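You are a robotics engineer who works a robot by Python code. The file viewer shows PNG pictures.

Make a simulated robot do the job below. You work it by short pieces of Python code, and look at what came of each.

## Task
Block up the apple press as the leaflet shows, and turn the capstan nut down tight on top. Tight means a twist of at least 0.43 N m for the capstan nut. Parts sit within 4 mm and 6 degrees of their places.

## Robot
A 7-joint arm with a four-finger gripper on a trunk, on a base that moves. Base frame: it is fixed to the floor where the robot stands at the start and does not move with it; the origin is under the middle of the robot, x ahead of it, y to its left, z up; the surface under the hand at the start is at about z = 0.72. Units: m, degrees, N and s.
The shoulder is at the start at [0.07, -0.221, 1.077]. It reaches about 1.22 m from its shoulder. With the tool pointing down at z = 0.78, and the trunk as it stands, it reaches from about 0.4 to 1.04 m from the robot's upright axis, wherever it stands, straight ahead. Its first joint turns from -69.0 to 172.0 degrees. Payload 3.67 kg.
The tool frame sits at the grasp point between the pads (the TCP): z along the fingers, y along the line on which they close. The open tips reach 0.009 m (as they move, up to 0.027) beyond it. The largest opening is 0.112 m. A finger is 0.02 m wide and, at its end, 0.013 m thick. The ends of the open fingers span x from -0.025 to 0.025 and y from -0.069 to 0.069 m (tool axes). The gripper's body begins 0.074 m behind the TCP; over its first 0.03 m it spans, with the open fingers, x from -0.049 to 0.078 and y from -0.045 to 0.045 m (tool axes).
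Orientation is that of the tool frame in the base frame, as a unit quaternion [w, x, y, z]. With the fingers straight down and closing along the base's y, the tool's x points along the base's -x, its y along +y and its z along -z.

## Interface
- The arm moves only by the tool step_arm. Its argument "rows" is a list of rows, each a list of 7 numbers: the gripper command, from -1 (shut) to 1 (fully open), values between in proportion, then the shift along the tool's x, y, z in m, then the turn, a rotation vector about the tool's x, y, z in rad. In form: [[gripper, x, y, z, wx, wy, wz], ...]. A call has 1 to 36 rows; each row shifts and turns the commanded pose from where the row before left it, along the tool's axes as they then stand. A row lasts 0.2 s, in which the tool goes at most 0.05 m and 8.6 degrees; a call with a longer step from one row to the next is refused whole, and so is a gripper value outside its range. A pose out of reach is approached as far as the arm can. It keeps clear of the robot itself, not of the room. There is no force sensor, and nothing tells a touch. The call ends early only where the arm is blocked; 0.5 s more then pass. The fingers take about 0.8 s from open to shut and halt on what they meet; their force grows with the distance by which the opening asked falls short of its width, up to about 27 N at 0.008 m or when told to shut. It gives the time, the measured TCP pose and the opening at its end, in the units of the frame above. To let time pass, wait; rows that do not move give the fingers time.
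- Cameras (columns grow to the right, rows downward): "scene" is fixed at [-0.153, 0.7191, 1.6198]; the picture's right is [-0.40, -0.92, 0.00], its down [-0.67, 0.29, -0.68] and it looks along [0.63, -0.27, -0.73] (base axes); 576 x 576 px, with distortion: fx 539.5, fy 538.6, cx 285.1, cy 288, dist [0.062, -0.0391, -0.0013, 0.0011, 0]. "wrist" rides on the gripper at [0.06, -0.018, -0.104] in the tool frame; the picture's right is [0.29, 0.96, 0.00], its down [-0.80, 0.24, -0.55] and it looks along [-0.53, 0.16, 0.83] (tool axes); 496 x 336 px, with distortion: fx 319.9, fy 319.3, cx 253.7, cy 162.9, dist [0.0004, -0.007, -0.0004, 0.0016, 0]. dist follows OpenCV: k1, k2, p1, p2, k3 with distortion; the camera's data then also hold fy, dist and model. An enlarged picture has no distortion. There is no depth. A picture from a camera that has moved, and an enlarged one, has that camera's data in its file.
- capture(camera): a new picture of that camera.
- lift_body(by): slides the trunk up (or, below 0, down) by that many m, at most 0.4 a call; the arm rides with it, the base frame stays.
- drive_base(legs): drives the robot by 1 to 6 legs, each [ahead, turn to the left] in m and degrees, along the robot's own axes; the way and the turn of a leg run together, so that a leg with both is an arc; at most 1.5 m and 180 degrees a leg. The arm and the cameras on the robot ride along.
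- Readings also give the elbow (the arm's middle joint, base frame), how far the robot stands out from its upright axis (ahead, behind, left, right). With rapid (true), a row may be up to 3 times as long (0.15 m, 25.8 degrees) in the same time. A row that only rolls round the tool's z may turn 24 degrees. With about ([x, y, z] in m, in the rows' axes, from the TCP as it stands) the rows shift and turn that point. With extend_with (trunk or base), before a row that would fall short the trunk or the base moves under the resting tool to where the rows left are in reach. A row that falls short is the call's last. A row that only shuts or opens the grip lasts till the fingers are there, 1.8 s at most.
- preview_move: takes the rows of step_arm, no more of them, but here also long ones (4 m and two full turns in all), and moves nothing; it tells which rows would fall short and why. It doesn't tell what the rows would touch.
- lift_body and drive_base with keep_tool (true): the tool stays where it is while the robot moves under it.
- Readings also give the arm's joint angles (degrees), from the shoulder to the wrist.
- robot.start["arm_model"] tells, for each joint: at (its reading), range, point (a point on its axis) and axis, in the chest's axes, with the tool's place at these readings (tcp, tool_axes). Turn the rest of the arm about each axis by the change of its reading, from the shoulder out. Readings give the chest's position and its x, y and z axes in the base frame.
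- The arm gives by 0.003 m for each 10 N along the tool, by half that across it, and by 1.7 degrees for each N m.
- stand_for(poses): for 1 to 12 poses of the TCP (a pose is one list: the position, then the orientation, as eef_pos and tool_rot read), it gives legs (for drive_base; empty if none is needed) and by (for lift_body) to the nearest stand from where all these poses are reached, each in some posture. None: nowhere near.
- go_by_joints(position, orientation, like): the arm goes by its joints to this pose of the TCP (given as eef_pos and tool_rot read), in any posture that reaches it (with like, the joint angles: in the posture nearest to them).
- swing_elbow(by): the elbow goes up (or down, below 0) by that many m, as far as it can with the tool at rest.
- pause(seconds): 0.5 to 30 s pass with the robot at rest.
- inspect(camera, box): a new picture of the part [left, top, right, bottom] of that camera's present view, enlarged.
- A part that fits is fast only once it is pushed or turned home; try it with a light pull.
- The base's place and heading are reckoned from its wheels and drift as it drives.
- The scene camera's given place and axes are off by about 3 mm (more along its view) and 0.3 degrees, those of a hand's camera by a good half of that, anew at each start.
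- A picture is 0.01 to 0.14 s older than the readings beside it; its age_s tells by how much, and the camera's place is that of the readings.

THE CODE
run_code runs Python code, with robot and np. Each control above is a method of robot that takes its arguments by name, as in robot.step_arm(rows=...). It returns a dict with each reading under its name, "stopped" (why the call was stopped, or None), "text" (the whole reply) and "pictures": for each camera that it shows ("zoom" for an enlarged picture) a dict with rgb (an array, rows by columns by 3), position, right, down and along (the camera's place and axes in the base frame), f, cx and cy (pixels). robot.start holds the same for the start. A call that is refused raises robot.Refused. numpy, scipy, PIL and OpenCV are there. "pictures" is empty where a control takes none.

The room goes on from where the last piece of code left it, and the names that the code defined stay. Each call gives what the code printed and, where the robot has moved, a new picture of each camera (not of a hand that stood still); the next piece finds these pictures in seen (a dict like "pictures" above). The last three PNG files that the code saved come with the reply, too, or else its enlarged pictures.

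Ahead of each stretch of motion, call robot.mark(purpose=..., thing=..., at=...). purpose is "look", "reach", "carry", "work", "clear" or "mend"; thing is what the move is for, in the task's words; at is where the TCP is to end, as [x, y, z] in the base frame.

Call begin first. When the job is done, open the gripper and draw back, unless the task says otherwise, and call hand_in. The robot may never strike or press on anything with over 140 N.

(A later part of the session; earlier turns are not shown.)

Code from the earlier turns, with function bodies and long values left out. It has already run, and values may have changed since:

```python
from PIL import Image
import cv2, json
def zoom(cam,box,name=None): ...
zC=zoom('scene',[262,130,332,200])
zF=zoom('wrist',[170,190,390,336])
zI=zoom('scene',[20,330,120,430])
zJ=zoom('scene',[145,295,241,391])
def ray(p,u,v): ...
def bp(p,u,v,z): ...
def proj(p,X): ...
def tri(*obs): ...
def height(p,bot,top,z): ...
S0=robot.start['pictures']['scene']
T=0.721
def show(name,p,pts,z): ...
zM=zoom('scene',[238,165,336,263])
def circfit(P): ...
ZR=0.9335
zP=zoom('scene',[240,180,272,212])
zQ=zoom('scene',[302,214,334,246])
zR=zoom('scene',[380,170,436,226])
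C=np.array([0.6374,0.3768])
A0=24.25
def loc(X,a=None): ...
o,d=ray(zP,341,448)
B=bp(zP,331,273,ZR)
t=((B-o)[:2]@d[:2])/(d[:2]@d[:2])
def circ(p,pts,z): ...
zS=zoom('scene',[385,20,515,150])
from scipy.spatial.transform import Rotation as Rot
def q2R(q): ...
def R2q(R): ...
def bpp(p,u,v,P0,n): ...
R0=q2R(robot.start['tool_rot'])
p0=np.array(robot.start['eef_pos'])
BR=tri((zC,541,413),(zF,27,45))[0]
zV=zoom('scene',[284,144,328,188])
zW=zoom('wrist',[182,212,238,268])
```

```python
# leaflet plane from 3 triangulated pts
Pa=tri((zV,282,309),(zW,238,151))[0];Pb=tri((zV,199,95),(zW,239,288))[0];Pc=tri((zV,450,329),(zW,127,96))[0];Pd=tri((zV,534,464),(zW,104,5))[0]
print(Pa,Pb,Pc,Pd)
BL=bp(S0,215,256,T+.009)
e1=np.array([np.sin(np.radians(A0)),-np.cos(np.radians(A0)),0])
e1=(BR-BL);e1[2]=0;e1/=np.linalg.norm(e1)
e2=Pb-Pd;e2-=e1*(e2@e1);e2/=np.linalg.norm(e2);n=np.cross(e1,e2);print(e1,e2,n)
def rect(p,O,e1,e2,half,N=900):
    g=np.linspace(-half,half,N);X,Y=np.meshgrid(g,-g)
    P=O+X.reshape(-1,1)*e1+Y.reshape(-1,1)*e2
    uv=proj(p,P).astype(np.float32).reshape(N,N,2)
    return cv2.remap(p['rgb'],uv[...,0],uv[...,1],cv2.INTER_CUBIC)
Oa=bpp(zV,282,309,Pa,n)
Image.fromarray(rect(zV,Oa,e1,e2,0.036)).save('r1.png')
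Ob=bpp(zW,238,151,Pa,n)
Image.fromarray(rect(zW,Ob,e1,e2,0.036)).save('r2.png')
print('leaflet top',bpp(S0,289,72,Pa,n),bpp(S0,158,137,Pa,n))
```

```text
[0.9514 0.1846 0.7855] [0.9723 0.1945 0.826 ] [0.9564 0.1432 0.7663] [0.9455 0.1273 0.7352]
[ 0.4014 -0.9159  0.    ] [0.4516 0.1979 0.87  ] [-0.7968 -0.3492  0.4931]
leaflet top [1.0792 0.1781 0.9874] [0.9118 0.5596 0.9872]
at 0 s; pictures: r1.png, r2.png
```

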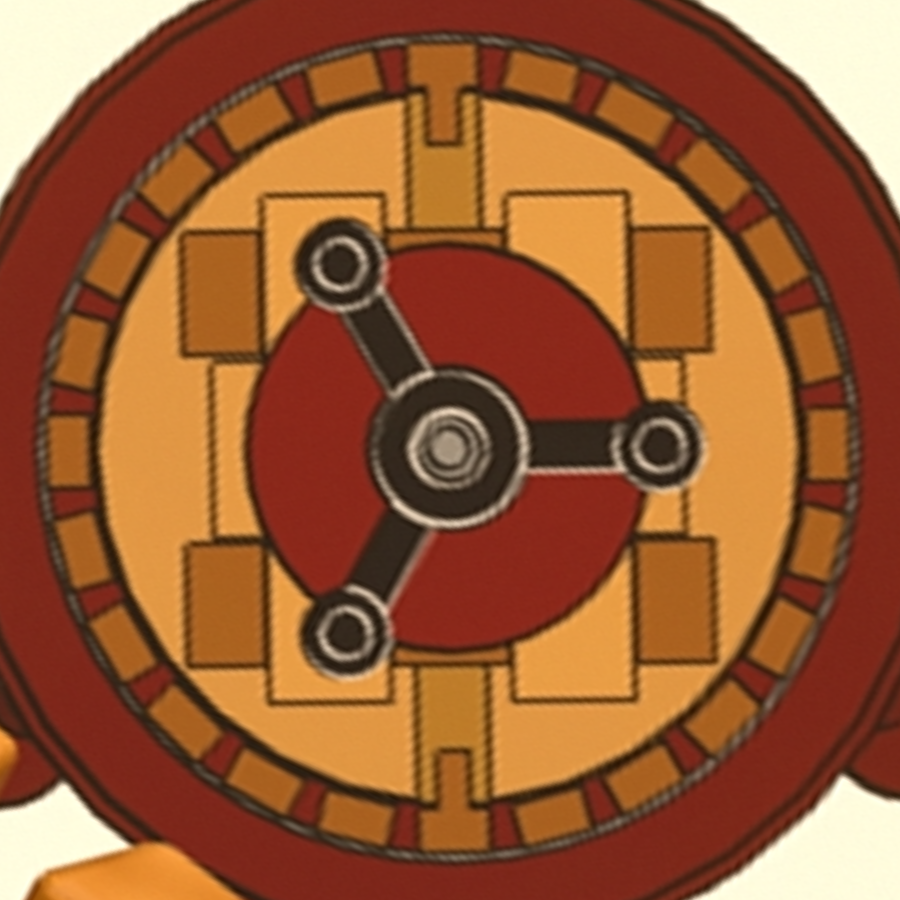

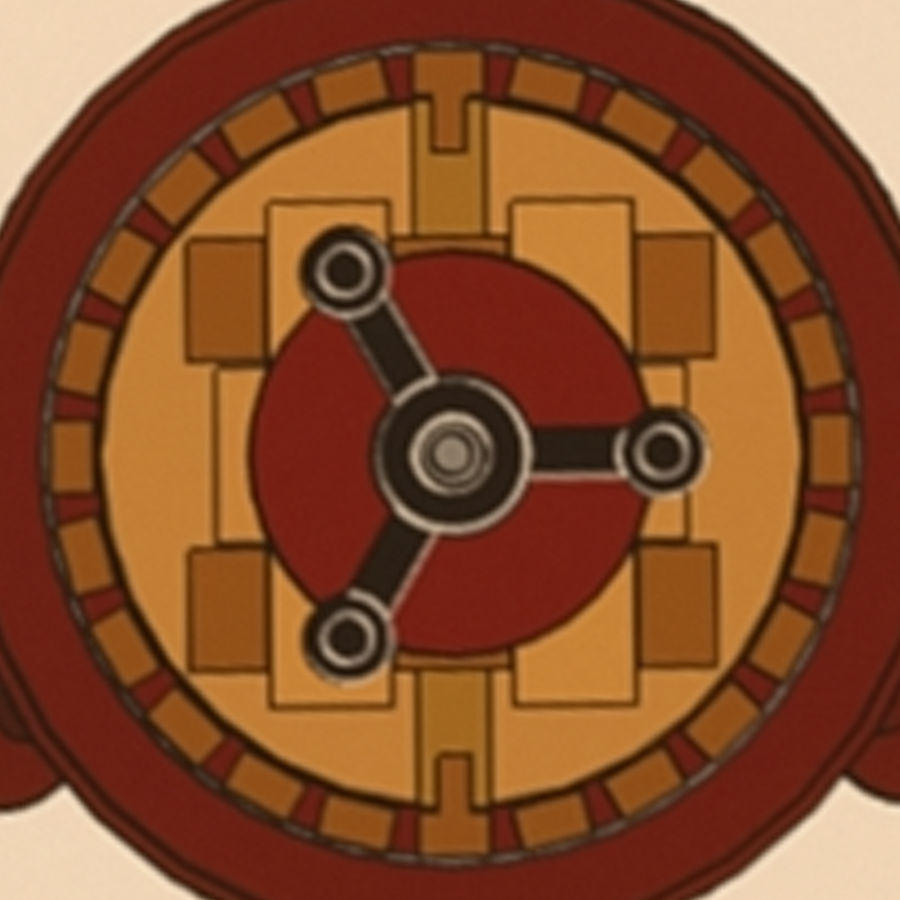

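```python
AM=robot.start['arm_model']
q_at=np.array(AM['at']);QR=np.array(AM['range']);AP=np.array(AM['point']);AX=np.array(AM['axis']);AX/=np.linalg.norm(AX,axis=1)[:,None]
Rt0=np.array(AM['tool_axes']).T; pt0=np.array(AM['tcp'])
def fk(q,full=False):
    R=np.eye(3);t=np.zeros(3);ax=[];pts=[]
    for i in range(7):
        ax.append(R@AX[i]);pts.append(R@AP[i]+t)
        Ri=Rot.from_rotvec(AX[i]*np.radians(q[i]-q_at[i])).as_matrix()
        t=t+R@(AP[i]-Ri@AP[i]);R=R@Ri
    if full: return R@pt0+t,R@Rt0,np.array(ax),np.array(pts)
    return R@pt0+t,R@Rt0
def Rz(a): return Rot.from_euler('z',a,degrees=True).as_matrix()
RD=np.diag([-1.,1,-1])
def Rdown(yaw): return Rz(yaw)@RD
def ik(p,R,q0,it=60):
    q=np.array(q0,float)
    for k in range(it):
        pp,RR,ax,pts=fk(q,True)
        e=np.r_[p-pp,0.3*Rot.from_matrix(R@RR.T).as_rotvec()]
        if np.linalg.norm(e)<1e-5:break
        J=np.r_[np.cross(ax,pp-pts).T,0.3*ax.T]
        w=np.ones(7)
        for _ in range(3):
            Jw=J*w;dq=np.degrees(Jw.T@np.linalg.solve(Jw@Jw.T+1e-4*np.eye(6),e))*w
            bad=((q>=QR[:,1]-1e-6)&(dq>0))|((q<=QR[:,0]+1e-6)&(dq<0))
            if not bad.any():break
            w[bad]=0
        dq*=min(1,10/max(1e-9,np.abs(dq).max()))
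        q=np.clip(q+dq,QR[:,0],QR[:,1])
    return q,np.linalg.norm(e)
def arc(d,a):
    a=np.radians(a);return np.array([d*np.sin(a)/a,d*(1-np.cos(a))/a]),np.degrees(a)
def simpath(stand,way,q0,zc=1.078):
    b,h=stand;q=np.array(q0,float);pp,RR=fk(q);cur=Rz(h)@pp+np.r_[b,zc];yaw=h+np.degrees(np.arctan2(-RR[1,0],-RR[0,0]))
    for nm,p,y in way:
        p=np.array(p);emax=0
        for s in np.linspace(0,1,12)[1:]:
            q,e=ik(Rz(-h)@(cur+(p-cur)*s-np.r_[b,zc]),Rdown(yaw+(y-yaw)*s-h),q);emax=max(emax,e)
        cur=p;yaw=y
        print(nm,np.round(q),round(emax,4),'elbow',np.round(fk(q,True)[3][3]+[0,0,zc],2))
    return q
way=[('boardL',(.573,.860,.77),17),('press',(.658,.33,1.05),24),('boardR',(.696,.082,.77),-167+180),('press',(.617,.423,1.05),24-180),('notchR',(.872,.073,.77),25),('press',(.67,.39,1.0),24),('notchL',(.84,.718,.77),9),('press',(.6,.36,1.0),24),('bar1',(.69,.80,.76),106),('press',(.6,.38,1.0),24),('bar2',(.33,.81,.76),98),('press',(.6,.38,1.0),24),('plate',(.555,.628,.76),24),('nut',(.797,-.047,.76),24),('press',(.637,.377,1.06),24)]
for d,a in [(0.15,45),(0.18,40),(0.15,60)]:
    print(d,a,arc(d,a));simpath(arc(d,a),way,q_at)
poses=[list(p)+R2q(Rdown(y)) for nm,p,y in way if nm!='press']+[[.637,.377,1.06]+R2q(Rdown(24))]
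print(robot.stand_for(poses=poses)['text'])
```

```text
0.15 45 (array([0.135 , 0.0559]), np.float64(45.0))
boardL [108. -23.  25.  48. -19. -61.  67.] 0.0 elbow [ 0.53 -0.    1.19]
press [166.  17.  17. 124. -27. -50.  53.] 0.0 elbow [ 0.22 -0.37  1.55]
boardR [146.  14. -20. 143. -50.  -0.  57.] 0.0 elbow [ 0.38 -0.36  1.47]
press [168. -23.  -3. 121.  39. -51. 172.] 0.05 elbow [ 0.21 -0.02  1.54]
notchR [150.  38. -17. 122. -56. -27.  37.] 0.0 elbow [ 0.3  -0.55  1.41]
press [157.  15.  21. 119. -30. -47.  57.] 0.0 elbow [ 0.3  -0.34  1.53]
notchL [109.  -3.  22.  55. -24. -58.  59.] 0.0 elbow [ 0.57 -0.18  1.22]
press [161.  13.  23. 128. -28. -43.  61.] 0.0 elbow [ 0.26 -0.33  1.55]
bar1 [103.  -5.  44.  54. -48. -64. -18.] 0.0 elbow [ 0.58 -0.15  1.17]
press [159.  14.  25. 126. -31. -45.  64.] 0.0 elbow [ 0.28 -0.33  1.54]
bar2 [111. -23.  50.  69. -48. -57.  19.] 0.0 elbow [0.52 0.01 1.22]
press [157.  17.  28. 126. -35. -47.  69.] 0.0 elbow [ 0.29 -0.36  1.53]
plate [125.  -8.  31.  97. -36. -36.  76.] 0.0 elbow [ 0.51 -0.13  1.35]
nut [159.  38. -35. 133. -68. -17.  40.] 0.0 elbow [ 0.24 -0.56  1.44]
press [163.  16.  24. 121. -28. -52.  58.] 0.0 elbow [ 0.25 -0.35  1.55]
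0.18 40 (array([0.1657, 0.0603]), np.float64(40.0))
boardL [103. -23.  45.  45. -43. -67.  76.] 0.0 elbow [0.53 0.01 1.15]
press [153.  31.  41. 125. -46. -62.  75.] 0.0 elbow [ 0.3  -0.47  1.48]
boardR [148.  41.  -1. 144. -95. -34.  98.] 0.0042 elbow [ 0.31 -0.57  1.39]
press [170. -23.   5. 121.  40. -50. 172.] 0.0619 elbow [ 0.19 -0.02  1.54]
notchR [147.  35. -10. 124. -59. -26.  42.] 0.0 elbow [ 0.33 -0.52  1.41]
press [154.  13.  29. 120. -31. -47.  61.] 0.0 elbow [ 0.32 -0.32  1.53]
notchL [109.  -8.  27.  55. -27. -58.  62.] 0.0 elbow [ 0.57 -0.14  1.21]
press [159.  11.  31. 128. -30. -44.  65.] 0.0 elbow [ 0.28 -0.31  1.55]
bar1 [102. -11.  48.  52. -50. -65. -16.] 0.0 elbow [ 0.57 -0.09  1.16]
press [157.  12.  34. 125. -32. -45.  68.] 0.0 elbow [ 0.3  -0.31  1.54]
bar2 [ 97. -23.  70.  66. -74. -72.  27.] 0.0 elbow [0.53 0.01 1.12]
press [129.  34.  66. 125. -63. -73.  96.] 0.0 elbow [ 0.43 -0.49  1.35]
plate [106.   5.  60.  96. -75. -61.  99.] 0.0 elbow [ 0.58 -0.23  1.21]
nut [ 144.  112.   32.  136. -106.  -99.   48.] 0.0 elbow [-0.01 -0.71  0.92]
press [143.  32.  54. 121. -51. -69.  83.] 0.0 elbow [ 0.36 -0.47  1.43]
0.15 60 (array([0.124 , 0.0716]), np.float64(59.99999999999999))
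boardL [117. -12.   9.  68.  -4. -49.  60.] 0.0 elbow [ 0.54 -0.11  1.28]
press [170. -15. -25. 132.  24. -48.  -4.] 0.0 elbow [ 0.19 -0.1   1.57]
boardR [154.  28. -43. 144. -58.  -1.  55.] 0.0194 elbow [ 0.29 -0.49  1.47]
press [165. -23. -22. 127.  38. -53. 172.] 0.0207 elbow [ 0.23 -0.03  1.54]
notchR [169.  44. -46. 125. -57. -24.  31.] 0.0 elbow [ 0.16 -0.6   1.42]
press [168.  21.   0. 128. -31. -44.  55.] 0.0 elbow [ 0.21 -0.41  1.54]
notchL [118.  14.  12.  71. -22. -49.  59.] 0.0 elbow [ 0.54 -0.34  1.28]
press [170.  36.  13. 136. -49. -53.  79.] 0.0 elbow [ 0.18 -0.52  1.49]
bar1 [107.  18.  45.  71. -58. -60.  -8.] 0.0 elbow [ 0.56 -0.36  1.2 ]
press [167.  37.  17. 134. -51. -55.  82.] 0.0 elbow [ 0.2  -0.53  1.48]
bar2 [111.  -2.  50.  84. -59. -55.  30.] 0.0 elbow [ 0.56 -0.17  1.24]
press [166.  39.  18. 134. -52. -57.  83.] 0.0 elbow [ 0.2  -0.54  1.47]
plate [126.  15.  28. 108. -57. -38.  93.] 0.0 elbow [ 0.5  -0.34  1.35]
nut [170.  39. -64. 134. -46.  -9.  12.] 0.0 elbow [ 0.15 -0.58  1.45]
press [170. -16. -20. 129.  25. -50.   2.] 0.0 elbow [ 0.19 -0.09  1.57]
legs: [[0.0, 71.6], [0.4743, 0.0], [0.0, -71.6]]
by: 0.0
at 0 s; pictures: scene, wrist
```

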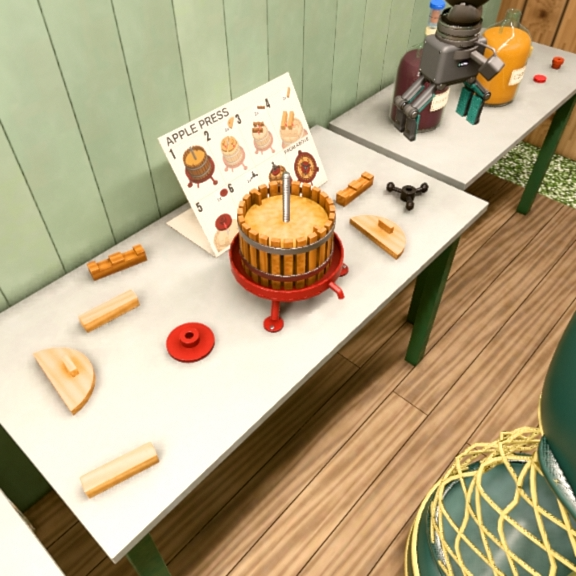

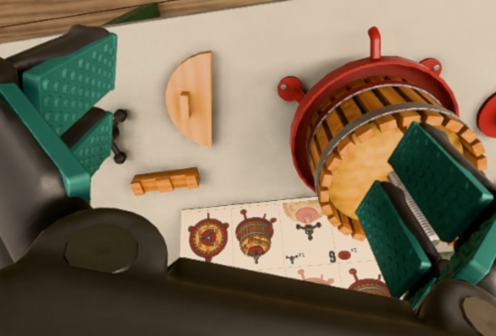

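```python
import time
# analytic-ish SRS sweep: numeric continuation over elbow angle
def fkfast(q):
    R=np.eye(3);t=np.zeros(3);ax=np.zeros((7,3));pts=np.zeros((7,3))
    for i in range(7):
        ax[i]=R@AX[i];pts[i]=R@AP[i]+t
        Ri=cv2.Rodrigues(AX[i]*np.radians(q[i]-q_at[i]))[0]
        t=t+R@(AP[i]-Ri@AP[i]);R=R@Ri
    return R@pt0+t,R@Rt0,ax,pts
mid=QR.mean(1);hw=(QR[:,1]-QR[:,0])/2
def best(p,R,q0):
    q=np.array(q0,float)
    for k in range(45):
        pp,RR,ax,pts=fkfast(q)
        e=np.r_[p-pp,0.3*cv2.Rodrigues(R@RR.T)[0].ravel()]
        J=np.r_[np.cross(ax,pp-pts).T,0.3*ax.T];Ji=J.T@np.linalg.inv(J@J.T+1e-4*np.eye(6))
        m=hw-np.abs(q-mid);w=np.exp(-(m-m.min())/6);w[6]=0;g=-np.sign(q-mid)*w/w.sum()*(6 if k<38 else 0)
        dq=np.degrees(Ji@e)+(np.eye(7)-Ji@J)@g
        q+=dq*min(1,15/max(1e-9,np.abs(dq).max()))
    m=(hw-np.abs(q-mid))[:6].min()
    return (m if np.linalg.norm(e)<2e-3 else -99),q
def legs2pose(legs):
    b=np.zeros(2);h=0
    for d,a in legs:
        r=np.radians(a);dl=np.array([d,0]) if abs(a)<1e-6 else np.array([d*np.sin(r)/r,d*(1-np.cos(r))/r])
        b=b+Rz(h)[:2,:2]@dl;h+=a
    return b,h
pts_=[(.573,.860,.755),(.696,.082,.755),(.872,.073,.77),(.84,.718,.77),(.33,.81,.755),(.797,-.047,.76),(.637,.377,1.10),(.637,.377,.95),(.696,.082,1.05),(.573,.860,1.05)]
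t0=time.time()
for legs in [[(0.15,45)],[(0.15,60)],[(0.1,60)],[(0.12,52)],[(0.2,60)],[(0,70),(0.2,-30)],[(0,90),(0.25,-50)],[(0,100),(0.3,-60)],[(0,110),(0.3,-70)]]:
    b,h=legs2pose(legs)
    for zc in [1.078,1.2]:
        ms=[best(Rz(-h)@(np.array(p)-np.r_[b,zc]),Rdown(24-h),[130,10,20,100,-30,-50,50])[0] for p in pts_]
        print(legs,b,h,zc,'u',round(b@[.9107,.413],3),np.round(ms))
print(time.time()-t0)
```

```text
[(0.15, 45)] [0.135  0.0559] 45 1.078 u 0.146 [ 10.   2.  22.  32.   3.  11.  24.  19. -18.  10.]
[(0.15, 45)] [0.135  0.0559] 45 1.2 u 0.146 [ 7.  8. 27. 29.  0. 16. 19. 18. -4. 11.]
[(0.15, 60)] [0.124  0.0716] 60 1.078 u 0.143 [ 33.  -2.  11.  52.  22.   1.  -7.   5. -18.  32.]
[(0.15, 60)] [0.124  0.0716] 60 1.2 u 0.143 [30.  4. 24. 51. 18. 16.  2. 10. -9. 34.]
[(0.1, 60)] [0.0827 0.0477] 60 1.078 u 0.095 [ 32.   4.  15.  49.  24.   4.  -3.   8. -14.  30.]
[(0.1, 60)] [0.0827 0.0477] 60 1.2 u 0.095 [29.  9. 27. 48. 21. 20.  5. 16. -6. 32.]
[(0.12, 52)] [0.1042 0.0508] 52 1.078 u 0.116 [ 20.   3.  19.  40.  13.  11.  13.  14. -17.  19.]
[(0.12, 52)] [0.1042 0.0508] 52 1.2 u 0.116 [17.  9. 29. 38. 10. 18. 13. 17. -5. 21.]
[(0.2, 60)] [0.1654 0.0955] 60 1.078 u 0.19 [ 34.  -7.   8.  54.  19.  -1. -10.   2. -21.  33.]
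[(0.2, 60)] [0.1654 0.0955] 60 1.2 u 0.19 [ 31.  -0.  19.  53.  15.  11.  -1.   4. -13.  35.]
[(0, 70), (0.2, -30)] [0.1134 0.162 ] 40 1.078 u 0.17 [ 18.   3.  21.  38.   6.  13.  18.  13. -18.  19.]
[(0, 70), (0.2, -30)] [0.1134 0.162 ] 40 1.2 u 0.17 [15.  9. 29. 36.  2. 21. 13. 12. -5. 19.]
[(0, 90), (0.25, -50)] [0.1023 0.2195] 40 1.078 u 0.184 [ 24.   4.  19.  44.   9.  11.  10.   8. -17.  26.]
[(0, 90), (0.25, -50)] [0.1023 0.2195] 40 1.2 u 0.184 [21. 10. 31. 42.  4. 24.  7.  8. -6. 26.]
[(0, 100), (0.3, -60)] [0.098  0.2692] 40 1.078 u 0.2 [ 29.   5.  17.  48.  10.   9.  -2.   3. -15.  31.]
[(0, 100), (0.3, -60)] [0.098  0.2692] 40 1.2 u 0.2 [25. 11. 30. 47.  2. 21.  1.  4. -7. 31.]
[(0, 110), (0.3, -70)] [0.0729 0.2721] 40 1.078 u 0.179 [ 30.   8.  18.  48.  13.  10.  -3.   4. -13.  32.]
[(0, 110), (0.3, -70)] [0.0729 0.2721] 40 1.2 u 0.179 [27. 14. 31. 47.  5. 22.  1.  7. -5. 32.]
3.2737598419189453
at 0 s; pictures: none, as the robot has not moved
```

```python
pts_=[(.573,.860,.755),(.696,.082,.755),(.872,.073,.77),(.84,.718,.77),(.33,.81,.755),(.797,-.047,.76),(.637,.377,1.10),(.637,.377,.95),(.70,.15,.98),(.60,.36,.97)]
for legs in [[(0.0,60)],[(0.05,55)],[(0.08,55)],[(0.08,58)],[(0.1,55)]]:
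    b,h=legs2pose(legs)
    for zc in [1.078,1.18,1.25,1.32]:
        rs=[best(Rz(-h)@(np.array(p)-np.r_[b,zc]),Rdown(24-h),[130,10,20,100,-30,-50,50]) for p in pts_]
        print(legs,zc,np.round([r[0] for r in rs]),'J4 far',round(rs[0][1][3]),round(rs[3][1][3]))
```

```text
[(0.0, 60)] 1.078 [24. 15. 22. 27. 25. 12.  5. 14. -1. 10.] J4 far 33 29
[(0.0, 60)] 1.18 [20. 19. 31. 13. 23. 21. 11. 24.  8. 20.] J4 far 23 15
[(0.0, 60)] 1.25 [-99.  23.  39. -99.  21.  30.  16.  29.  15.  23.] J4 far -3 -5
[(0.0, 60)] 1.32 [-99.  29.  49. -99.  18.  38.  23.  31.  19.  25.] J4 far -5 -5
[(0.05, 55)] 1.078 [21. 10. 21. 37. 18. 12. 11. 16. -3. 12.] J4 far 40 41
[(0.05, 55)] 1.18 [18. 15. 31. 33. 16. 23. 13. 24.  7. 19.] J4 far 33 35
[(0.05, 55)] 1.25 [13. 19. 40. 23. 14. 29. 18. 25. 13. 19.] J4 far 21 25
[(0.05, 55)] 1.32 [-99.  24.  44. -99.  12.  34.  24.  27.  14.  21.] J4 far -5 -2
[(0.08, 55)] 1.078 [23.  7. 19. 41. 18. 10.  9. 14. -5. 10.] J4 far 48 50
[(0.08, 55)] 1.18 [20. 11. 30. 39. 15. 21. 11. 20.  6. 16.] J4 far 42 45
[(0.08, 55)] 1.25 [17. 16. 36. 36. 13. 25. 16. 21.  9. 16.] J4 far 34 39
[(0.08, 55)] 1.32 [11. 21. 40. 26. 11. 30. 20. 23. 11. 18.] J4 far 18 28
[(0.08, 58)] 1.078 [28.  6. 17. 45. 22.  8.  2. 11. -6.  7.] J4 far 52 54
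[(0.08, 58)] 1.18 [25. 11. 28. 43. 19. 19.  7. 19.  4. 14.] J4 far 47 49
[(0.08, 58)] 1.25 [23. 15. 35. 41. 17. 25. 13. 20.  8. 14.] J4 far 40 44
[(0.08, 58)] 1.32 [18. 21. 40. 32. 15. 30. 19. 22. 10. 16.] J4 far 29 34
[(0.1, 55)] 1.078 [24.  5. 18. 43. 17.  9.  7. 13. -7.  9.] J4 far 52 56
[(0.1, 55)] 1.18 [22.  9. 29. 41. 15. 19. 10. 18.  4. 13.] J4 far 47 51
[(0.1, 55)] 1.25 [19. 14. 33. 39. 13. 23. 14. 19.  7. 14.] J4 far 40 45
[(0.1, 55)] 1.32 [15. 19. 38. 34. 11. 28. 18. 21.  8. 15.] J4 far 29 37
at 0 s; pictures: none, as the robot has not moved
```

```python
robot.mark(purpose='reach',thing='left half board',at=[0.573,0.860,0.752])
r=robot.lift_body(by=0.15,keep_tool=True);print(r['text'])
r=robot.drive_base(legs=[[0.07,55]]);print(r['text'])
last=r
```

```text
time_s: 2.9
eef_pos: [0.5173, 0.1508, 1.1401]
tool_rot: [0.0, 0.0, 1.0, -0.001]
finger_gap: 0.1122
joint angles: [159.9, -11.0, 39.8, 115.4, -7.0, -42.5, 46.0]
elbow: [0.2673, -0.0986, 1.6923]
trunk travel left (down, up): [-0.675, 0.165]
robot x, y, heading: [0.0007, 0.0002, 0.1]
stands out: [0.587, 0.28, 0.3, 0.3]
chest position: [0.0005, -0.0006, 1.2271]
chest axes: [[1.0, 0.0, -0.0004], [0.0, 1.0, 0.0], [0.0004, 0.0, 1.0]]
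time_s: 6.0
eef_pos: [0.2375, 0.5395, 1.1415]
tool_rot: [0.0, -0.459, 0.889, 0.0]
finger_gap: 0.1122
joint angles: [160.0, -11.0, 39.9, 115.5, -7.0, -42.5, 46.0]
elbow: [0.2975, 0.1921, 1.6937]
trunk travel left (down, up): [-0.674, 0.166]
robot x, y, heading: [0.0601, 0.0356, 54.6]
stands out: [0.586, 0.28, 0.3, 0.3]
chest position: [0.0612, 0.0337, 1.2271]
chest axes: [[0.5795, 0.815, -0.0002], [-0.815, 0.5795, -0.0001], [0.0001, 0.0002, 1.0]]
at 6 s; pictures: scene, wrist
```

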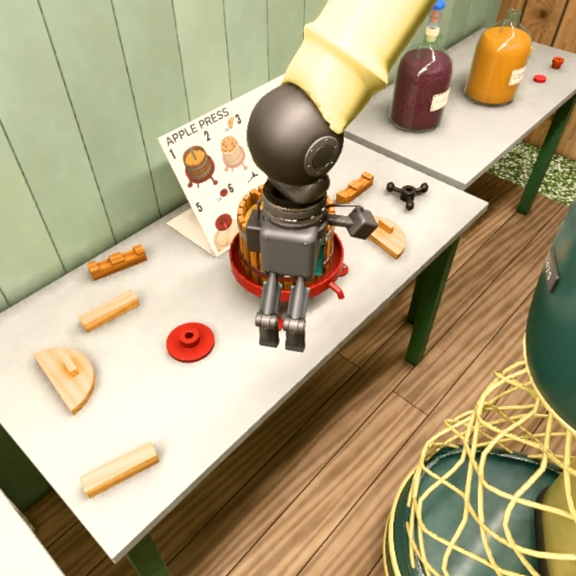

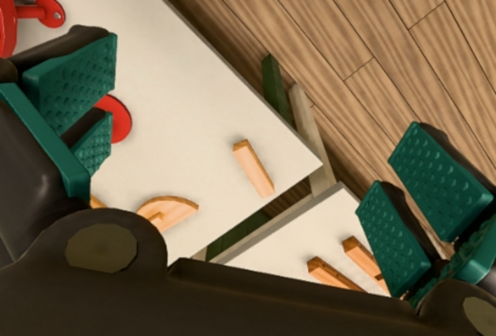

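```python
S1=seen['scene'];W1=seen['wrist']
za=zoom('wrist',[280,200,400,320]);zb=zoom('wrist',[130,125,340,265]);zc_=zoom('scene',[215,170,395,360])
```

```text
at 6 s; pictures: 031_zoom.png, 032_zoom.png, 033_zoom.png
```

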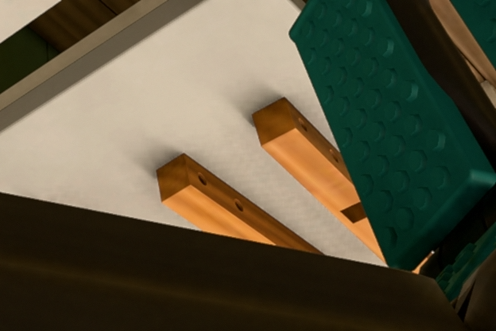

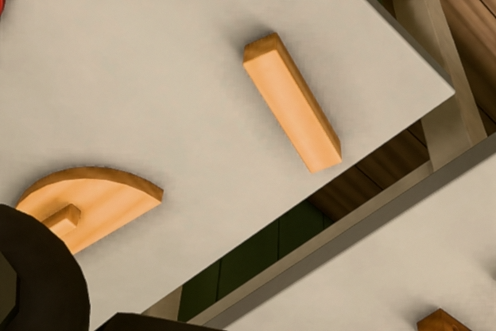

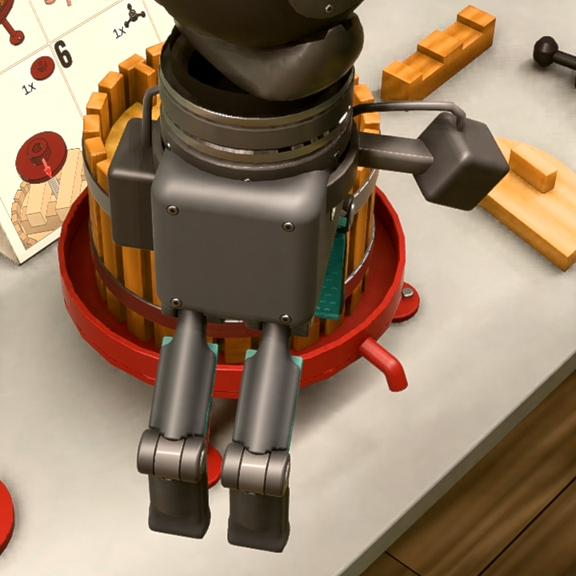

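```python
show('bar2 wrist',zb,[(243,65),(274,48),(342,161),(311,173)],T+.028)
print('boardL corner',bp(zb,162,202,T+.016))
from scipy.interpolate import CubicSpline, PchipInterpolator
Lk=0.0557
def tipz(gap): return 0.027-(Lk-np.sqrt(Lk**2-(gap/2-0.015)**2))
def gcmd(w): return float(np.clip(2*w/0.112-1,-1,1))
def yawof(R): return np.degrees(np.arctan2(-R[1,0],-R[0,0]))
def meas(r=None):
    r=r or last
    return np.array(r['eef_pos']),q2R(r['tool_rot'])
class St: pass
cm=St();cm.p,cm.R=meas();cm.yaw=yawof(cm.R);cm.w=0.112
def plan(way,v=0.04,wv=8.0,ramp=3,gw=None):
    """way: list of (pos,yaw,width); smooth path through them. returns list of (p,yaw,w)"""
    P=np.array([np.r_[cm.p,cm.yaw,cm.w]]+[np.r_[p,y,w] for p,y,w in way])
    d=np.maximum(np.linalg.norm(np.diff(P[:,:3],axis=0),axis=1)/v,np.abs(np.diff(P[:,3]))/wv);d=np.maximum(d,1e-3)
    s=np.r_[0,np.cumsum(d)];f=PchipInterpolator(s,P)
    ss=np.linspace(0,s[-1],2000);Q=f(ss)
    dd=np.maximum(np.linalg.norm(np.diff(Q[:,:3],axis=0),axis=1)/v,np.abs(np.diff(Q[:,3]))/wv)+1e-9
    a=np.r_[0,np.cumsum(dd)];tot=a[-1]
    n=1
    while True:
        k=np.arange(n);prof=np.minimum(1,np.minimum((k+1)/(ramp+.0),(n-k)/(ramp+.5)))
        if prof.sum()>=tot:break
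        n+=1
    t=np.cumsum(prof)/prof.sum()*tot
    Q=f(np.interp(t,a,ss));Q[-1]=P[-1]
    return [(x[:3],x[3],x[4]) for x in Q]
def torows(path,tilt=None):
    p,R=cm.p.copy(),cm.R.copy();rows=[]
    for pp,y,w in path:
        Rn=Rdown(y) if tilt is None else tilt@Rdown(y)
        rows.append([gcmd(w)]+list(map(float,R.T@(pp-p)))+list(map(float,Rot.from_matrix(R.T@Rn).as_rotvec())))
        p,R=np.array(pp),Rn
    return rows,p,R
def status(r):
    p,R=meas(r);e=np.degrees(Rot.from_matrix(R@cm.R.T).as_rotvec())
    print('t',r['time_s'],'pos',p,'err mm',np.round((p-cm.p)*1000,1),'yaw',round(yawof(R),2),'rot err',np.round(e,2),'gap',r['finger_gap'],'q',r['joint angles'],'stopped',r['stopped'])
def run(path,tilt=None):
    global last
    for i in range(0,len(path),36):
        part=path[i:i+36];rows,p,R=torows(part,tilt)
        r=robot.step_arm(rows=rows);last=r
        cm.p,cm.R,cm.yaw,cm.w=p,R,part[-1][1],part[-1][2]
        status(r)
        if r['stopped']:
            print(r['text']);raise RuntimeError('stopped')
    return r
def prev(path):
    rows,_,_=torows(path[:36]);print(len(path),robot.preview_move(rows=rows)['text'])
pa=plan([((0.55,0.835,0.90),19,0.06),((0.5732,0.8603,0.815),17,0.05)])
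prev(pa)
```

```text
bar2 wrist
[[0.3525 0.7613 0.749 ]
 [0.3246 0.7546 0.749 ]
 [0.307  0.8778 0.749 ]
 [0.3359 0.8819 0.749 ]]
  sides [(np.float64(0.1217), np.float64(-82.2)), (np.float64(0.0287), np.float64(-166.5)), (np.float64(0.1244), np.float64(98.1)), (np.float64(0.0292), np.float64(8.1))] mean [0.33   0.8189 0.749 ]
boardL corner [0.4767 0.8808 0.737 ]
18 every row is in reach
at 6 s; pictures: scene, wrist
```

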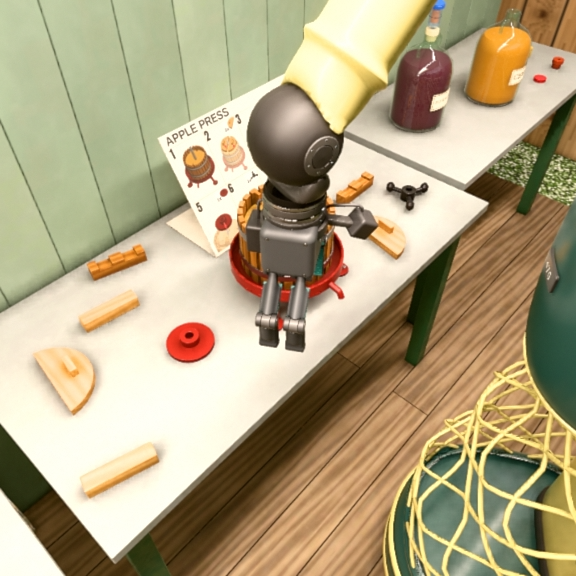

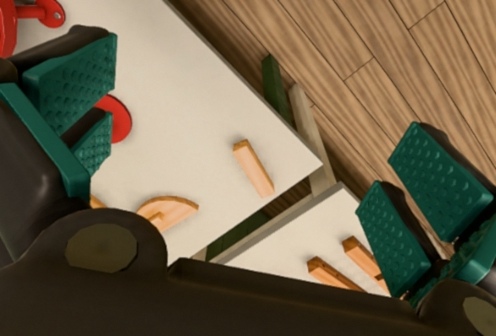

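```python
robot.mark(purpose='reach',thing='left half board',at=[0.572,0.864,0.752])
pa=plan([((0.55,0.838,0.90),19,0.07),((0.572,0.864,0.815),17,0.06)])
r=run(pa);print(r['text'])
zw=zoom('wrist',[120,40,400,230]);zs=zoom('scene',[10,290,150,430])
```

```text
t 10.1 pos [0.5744 0.8632 0.8133] err mm [ 2.4 -0.8 -1.7] yaw 17.14 rot err [-0.13  0.1   0.14] gap 0.0602 q [97.2, -15.0, 9.5, 38.5, -8.8, -59.0, 58.1] stopped None
time_s: 10.1
eef_pos: [0.5744, 0.8632, 0.8133]
tool_rot: [-0.001, -0.149, 0.989, -0.001]
finger_gap: 0.0602
joint angles: [97.2, -15.0, 9.5, 38.5, -8.8, -59.0, 58.1]
elbow: [0.4607, 0.4504, 1.2542]
joints allow a turn about the tool's z of: [120.0, -240.0]
trunk travel left (down, up): [-0.674, 0.166]
robot x, y, heading: [0.06, 0.0355, 54.6]
stands out: [1.039, 0.28, 0.3, 0.304]
chest position: [0.0612, 0.0334, 1.227]
chest axes: [[0.5798, 0.8147, 0.0], [-0.8147, 0.5798, 0.0], [0.0, 0.0, 1.0]]
at 10 s; pictures: scene, wrist, 037_zoom.png, 038_zoom.png
```

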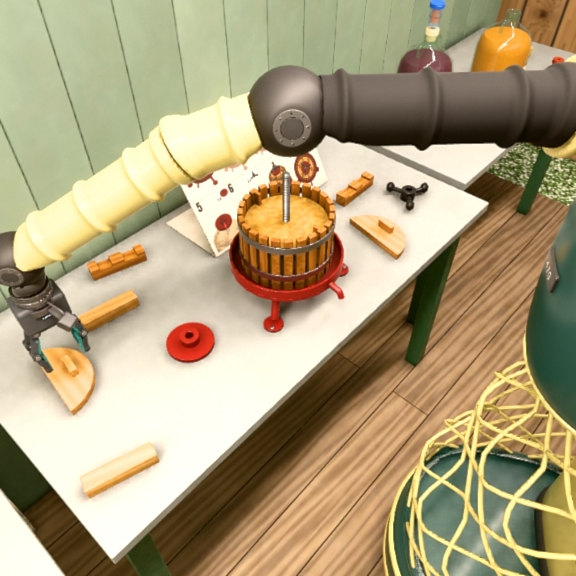

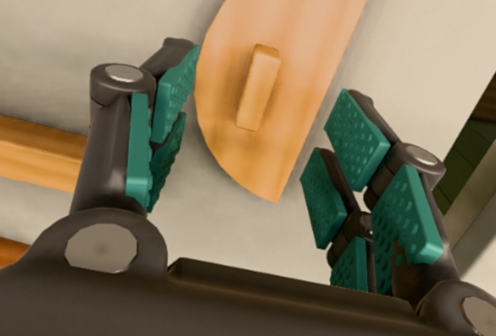

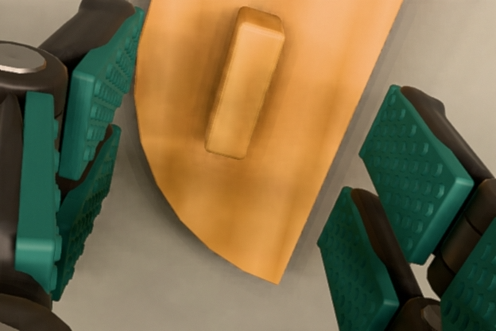

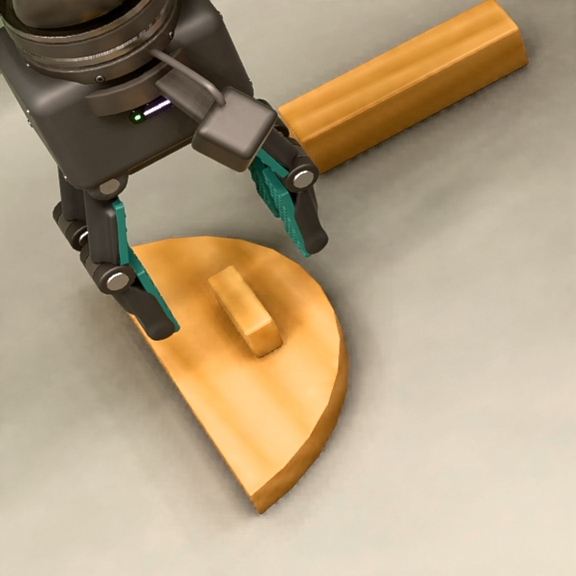

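```python
def pads(gap,p,R):
    return np.array([p+R@np.array([x,s*gap/2,tipz(gap)]) for s in (1,-1) for x in (0.025,0.005,-0.005,-0.025)])
p,R=meas();print(proj(zw,pads(last['finger_gap'],p,R)));print(proj(zs,pads(last['finger_gap'],p,R))[[0,4]])
show('knob',zw,[(240,21),(286,33),(245,160),(204,151)],T+.036)
print('corner',bp(zw,278,285,T+.016),'edge',bp(zw,402,0,T+.016))
print(tri((zw,278,285),(zI,77,136)),tri((zw,204,151),(zI,269,141)))
def overlay(p,polys,name,scale=2,cols=None):
    im=cv2.resize(p['rgb'],None,fx=scale,fy=scale,interpolation=cv2.INTER_CUBIC).copy()
    for i,P in enumerate(polys):
        uv=(proj(p,P)+0.5)*scale-0.5
        col=(cols[i] if cols else (0,80,255))
        if len(uv)==1: cv2.circle(im,tuple(np.round(uv[0]*16).astype(int)),40,col,1,cv2.LINE_AA,4)
        else: cv2.polylines(im,[np.round(uv*16).astype(np.int32)],False,col,1,cv2.LINE_AA,4)
    Image.fromarray(im).save(name)
zw2=zoom('wrist',[270,70,420,260])
overlay(zw2,[x[None] for x in pads(last['finger_gap'],p,R)],'o1.png')
overlay(zw,[x[None] for x in pads(last['finger_gap'],p,R)],'o2.png')
overlay(zs,[x[None] for x in pads(last['finger_gap'],p,R)],'o3.png')
```

```text
[[382.8871  75.9707]
 [350.4075 146.7479]
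 [335.8827 178.3995]
 [309.699  235.4573]
 [138.8194   1.9279]
 [123.1067  83.523 ]
 [116.1367 119.7176]
 [103.6595 184.5107]]
[[174.6574 329.6174]
 [299.0461 258.7947]]
knob
[[0.5568 0.853  0.757 ]
 [0.5522 0.8659 0.757 ]
 [0.5929 0.8793 0.757 ]
 [0.5977 0.8663 0.757 ]]
  sides [(np.float64(0.043), np.float64(-161.9)), (np.float64(0.0137), np.float64(109.5)), (np.float64(0.0429), np.float64(18.2)), (np.float64(0.0138), np.float64(-70.1))] mean [0.5749 0.8661 0.757 ]
corner [0.644  0.9316 0.737 ] edge [0.5273 0.8946 0.737 ]
(array([0.6342, 0.9235, 0.7478]), [0.0024, 0.0024]) (array([0.5973, 0.8635, 0.7559]), [0.0031, 0.0031])
at 10 s; pictures: o1.png, o2.png, o3.png
```

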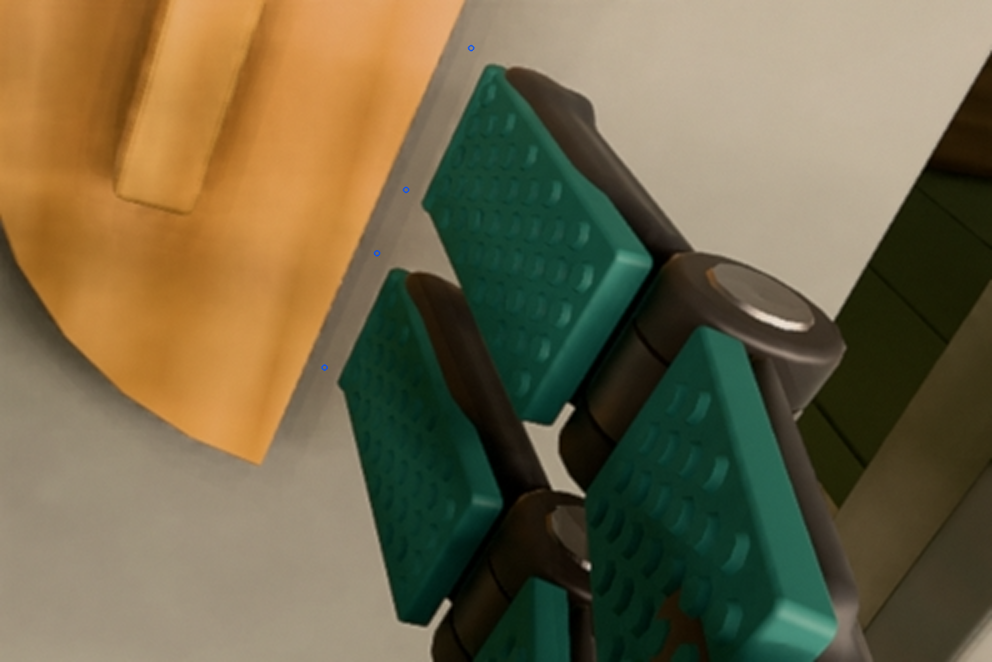

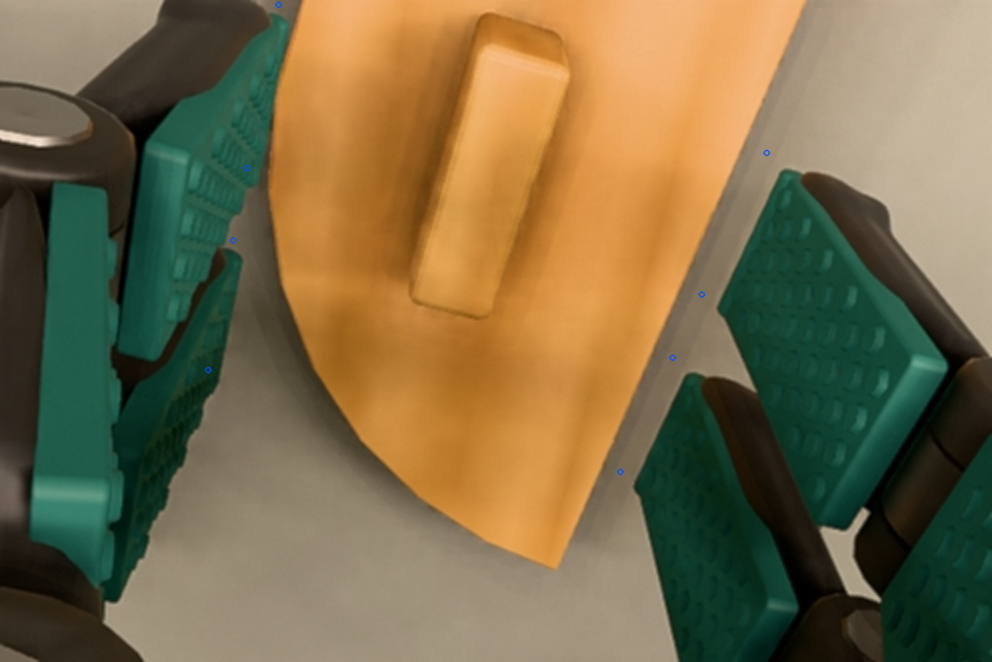

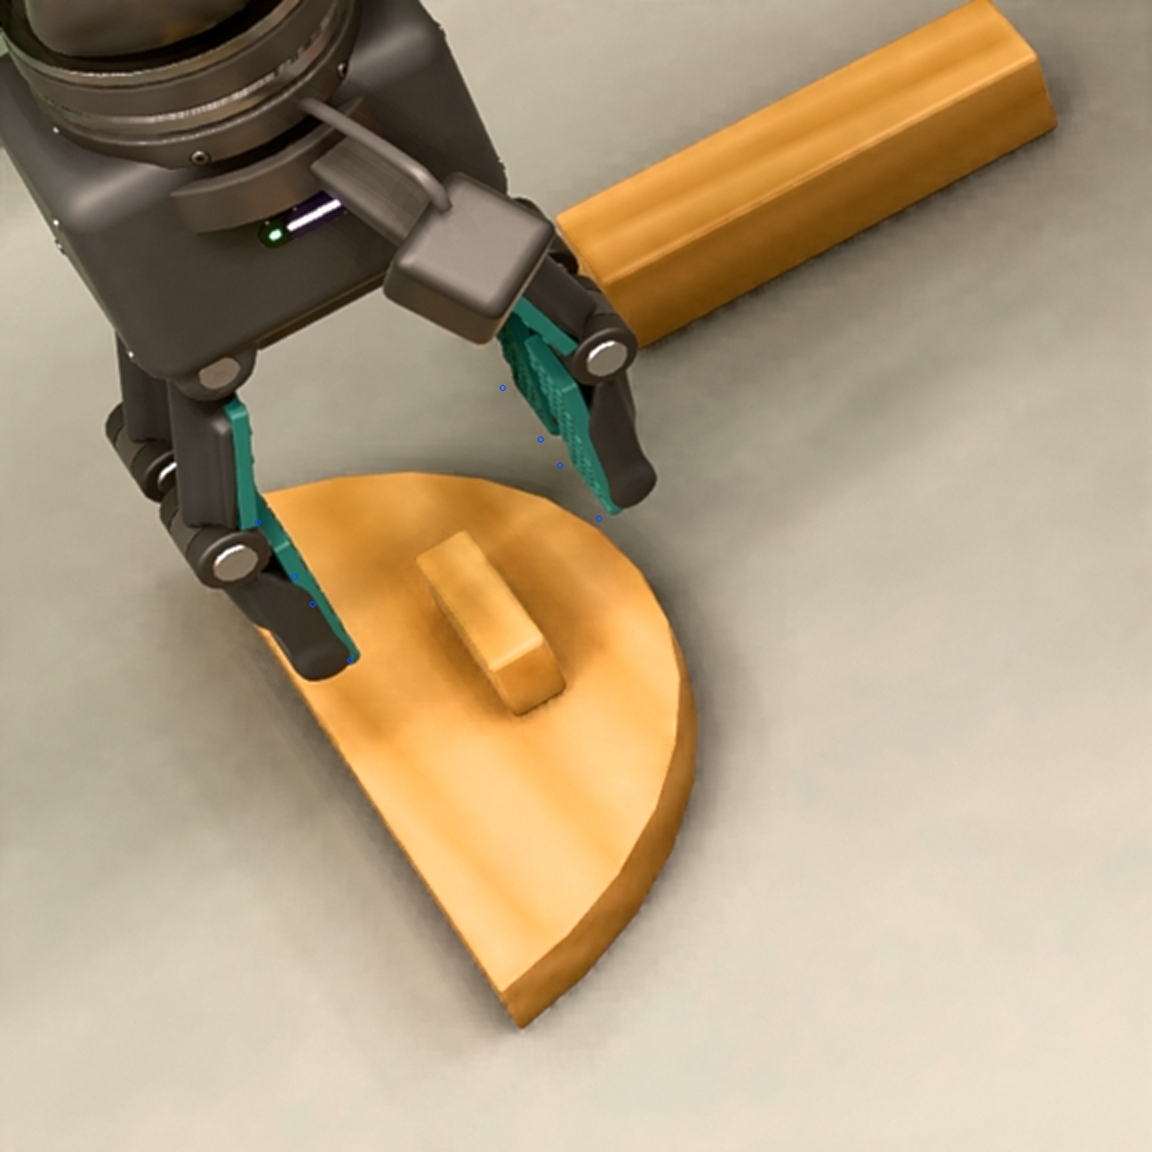

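```python
LOG={}
def keep(name,**pics):
    p,R=meas();LOG[name]=dict(p=p,R=R,gap=last['finger_gap'],**pics)
keep('A',zw=zw,zw2=zw2,zs=zs,w=seen['wrist'])
def sync():
    cm.p,cm.R=meas();cm.yaw=round(cm.yaw/360-yawof(cm.R)/360)*360+yawof(cm.R)
sync()
def grip(w):
    global last
    r=robot.step_arm(rows=[[gcmd(w),0,0,0,0,0,0]]);last=r;cm.w=w;status(r);return r
run(plan([((0.5738,0.8637,0.7665),17.3,0.035)],v=0.02))
grip(0.0)
zw=zoom('wrist',[120,40,400,230]);zs=zoom('scene',[10,300,140,430])
```

```text
t 11.6 pos [0.5727 0.8639 0.766 ] err mm [-1.1  0.2 -0.5] yaw 17.02 rot err [ 0.11  0.02 -0.28] gap 0.0348 q [92.0, -15.3, 8.4, 33.7, -9.2, -58.5, 57.9] stopped None
t 12.1 pos [0.5729 0.864  0.7658] err mm [-0.9  0.3 -0.7] yaw 17.02 rot err [ 0.11  0.02 -0.28] gap 0.0139 q [91.9, -15.3, 8.4, 33.5, -9.2, -58.6, 57.9] stopped None
at 12 s; pictures: scene, wrist, 043_zoom.png, 044_zoom.png
```

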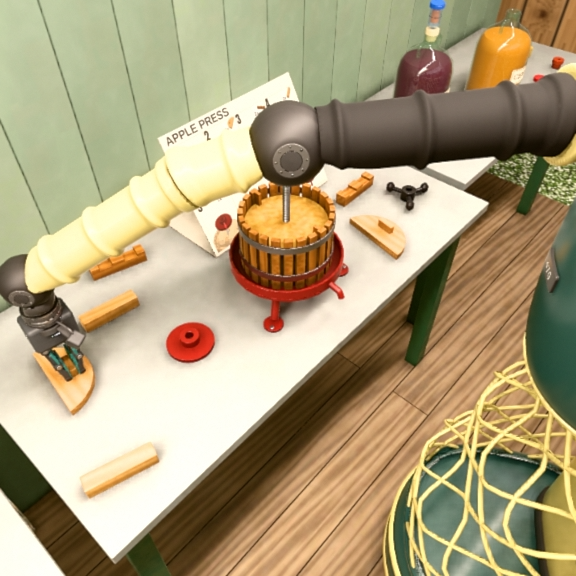

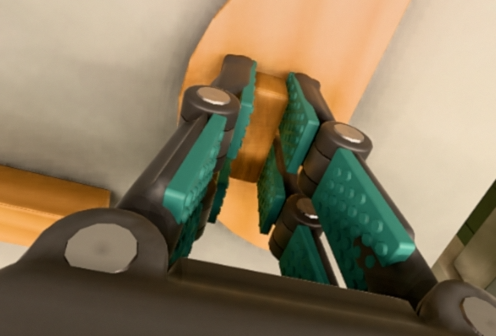

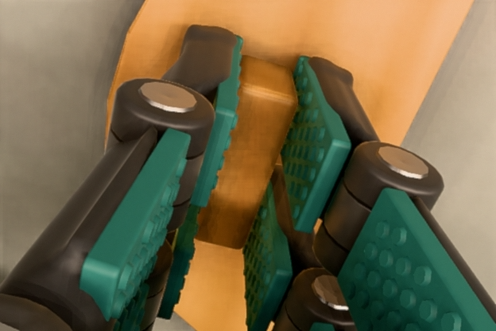

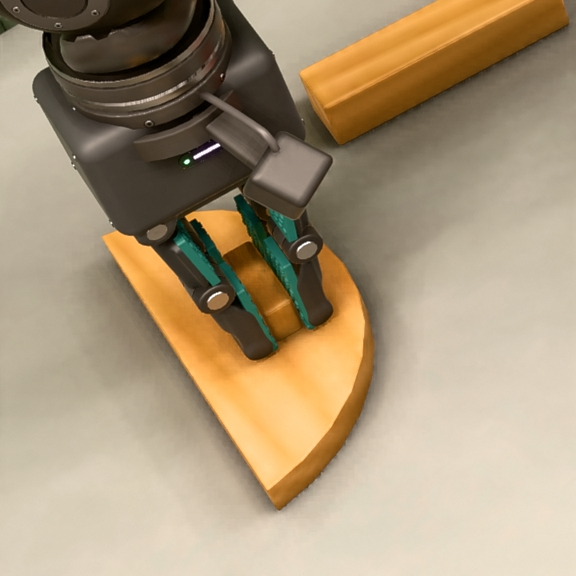

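```python
keep('B',zw=zw,zs=zs,w=seen['wrist'])
Cw=np.array([0.6374,0.3795])
def PW(u,v,z,c=None,a=None):
    c=Cw if c is None else c;a=np.radians(A0 if a is None else a)
    return np.array([c[0]+u*np.cos(a)-v*np.sin(a),c[1]+u*np.sin(a)+v*np.cos(a),z])
robot.mark(purpose='carry',thing='left half board',at=list(map(float,PW(0,-0.051,0.951))))
pa=plan([((0.572,0.858,0.83),17.3,0),((0.59,0.62,1.06),21,0),(PW(0,0.06,1.092),24,0),(PW(0,-0.056,1.085),24.3,0)])
r=run(pa)
zw=zoom('wrist',[100,0,496,268]);zs=zoom('scene',[225,90,375,240])
```

```text
t 16.9 pos [0.6579 0.3273 1.0838] err mm [-2.5 -1.1 -1.2] yaw 23.9 rot err [ 0.14 -0.09 -0.4 ] gap 0.0 q [158.5, 14.1, -3.1, 124.6, -21.4, -34.4, 40.4] stopped None
at 17 s; pictures: scene, wrist, 047_zoom.png, 048_zoom.png
```

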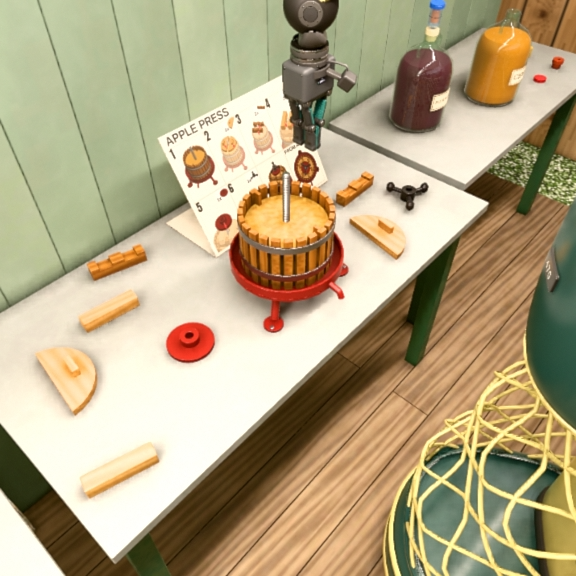

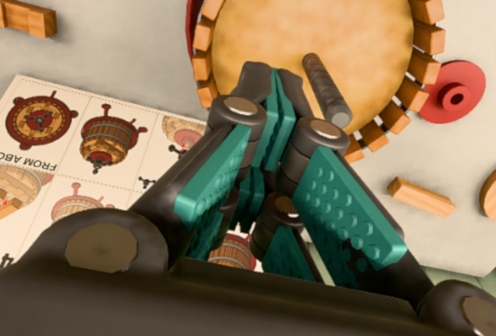

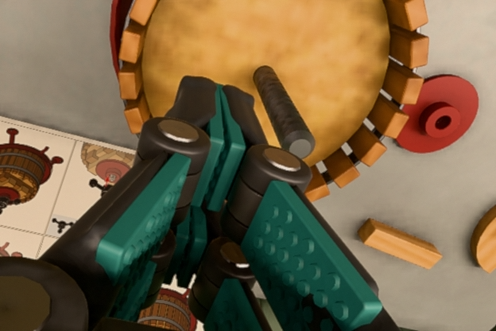

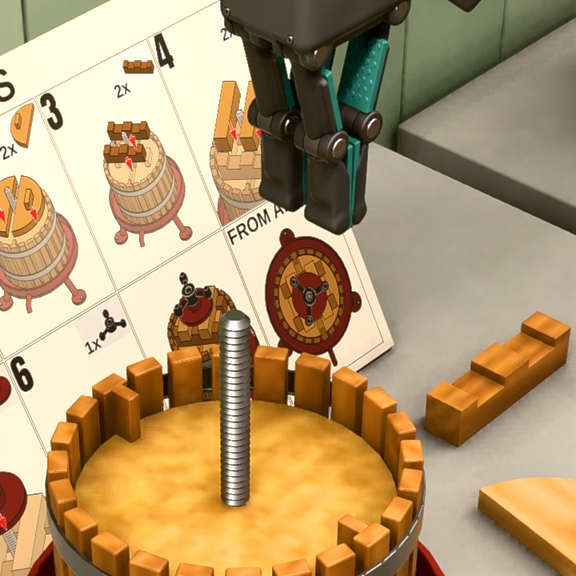

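```python
keep('C',zw=zw,zs=zs,w=seen['wrist'])
zI2=zoom('scene',[20,330,120,430])
B=LOG['B']
Image.fromarray(np.hstack([zI['rgb'],zI2['rgb']])).save('cmp.png')
overlay(B['zs'],[x[None] for x in pads(B['gap'],B['p'],B['R'])],'o1.png')
overlay(B['zw'],[x[None] for x in pads(B['gap'],B['p'],B['R'])],'o2.png')
print(last['text'])
```

```text
time_s: 16.9
eef_pos: [0.6579, 0.3273, 1.0838]
tool_rot: [0.001, -0.207, 0.978, 0.001]
finger_gap: 0.0
joint angles: [158.5, 14.1, -3.1, 124.6, -21.4, -34.4, 40.4]
elbow: [0.515, 0.0634, 1.6815]
joints allow a turn about the tool's z of: [140.0, -250.0]
trunk travel left (down, up): [-0.674, 0.166]
robot x, y, heading: [0.06, 0.0355, 54.6]
stands out: [0.649, 0.28, 0.3, 0.422]
chest position: [0.0611, 0.0316, 1.2264]
chest axes: [[0.5799, 0.8147, -0.0003], [-0.8147, 0.5799, 0.0], [0.0002, 0.0002, 1.0]]
at 17 s; pictures: cmp.png, o1.png, o2.png
```

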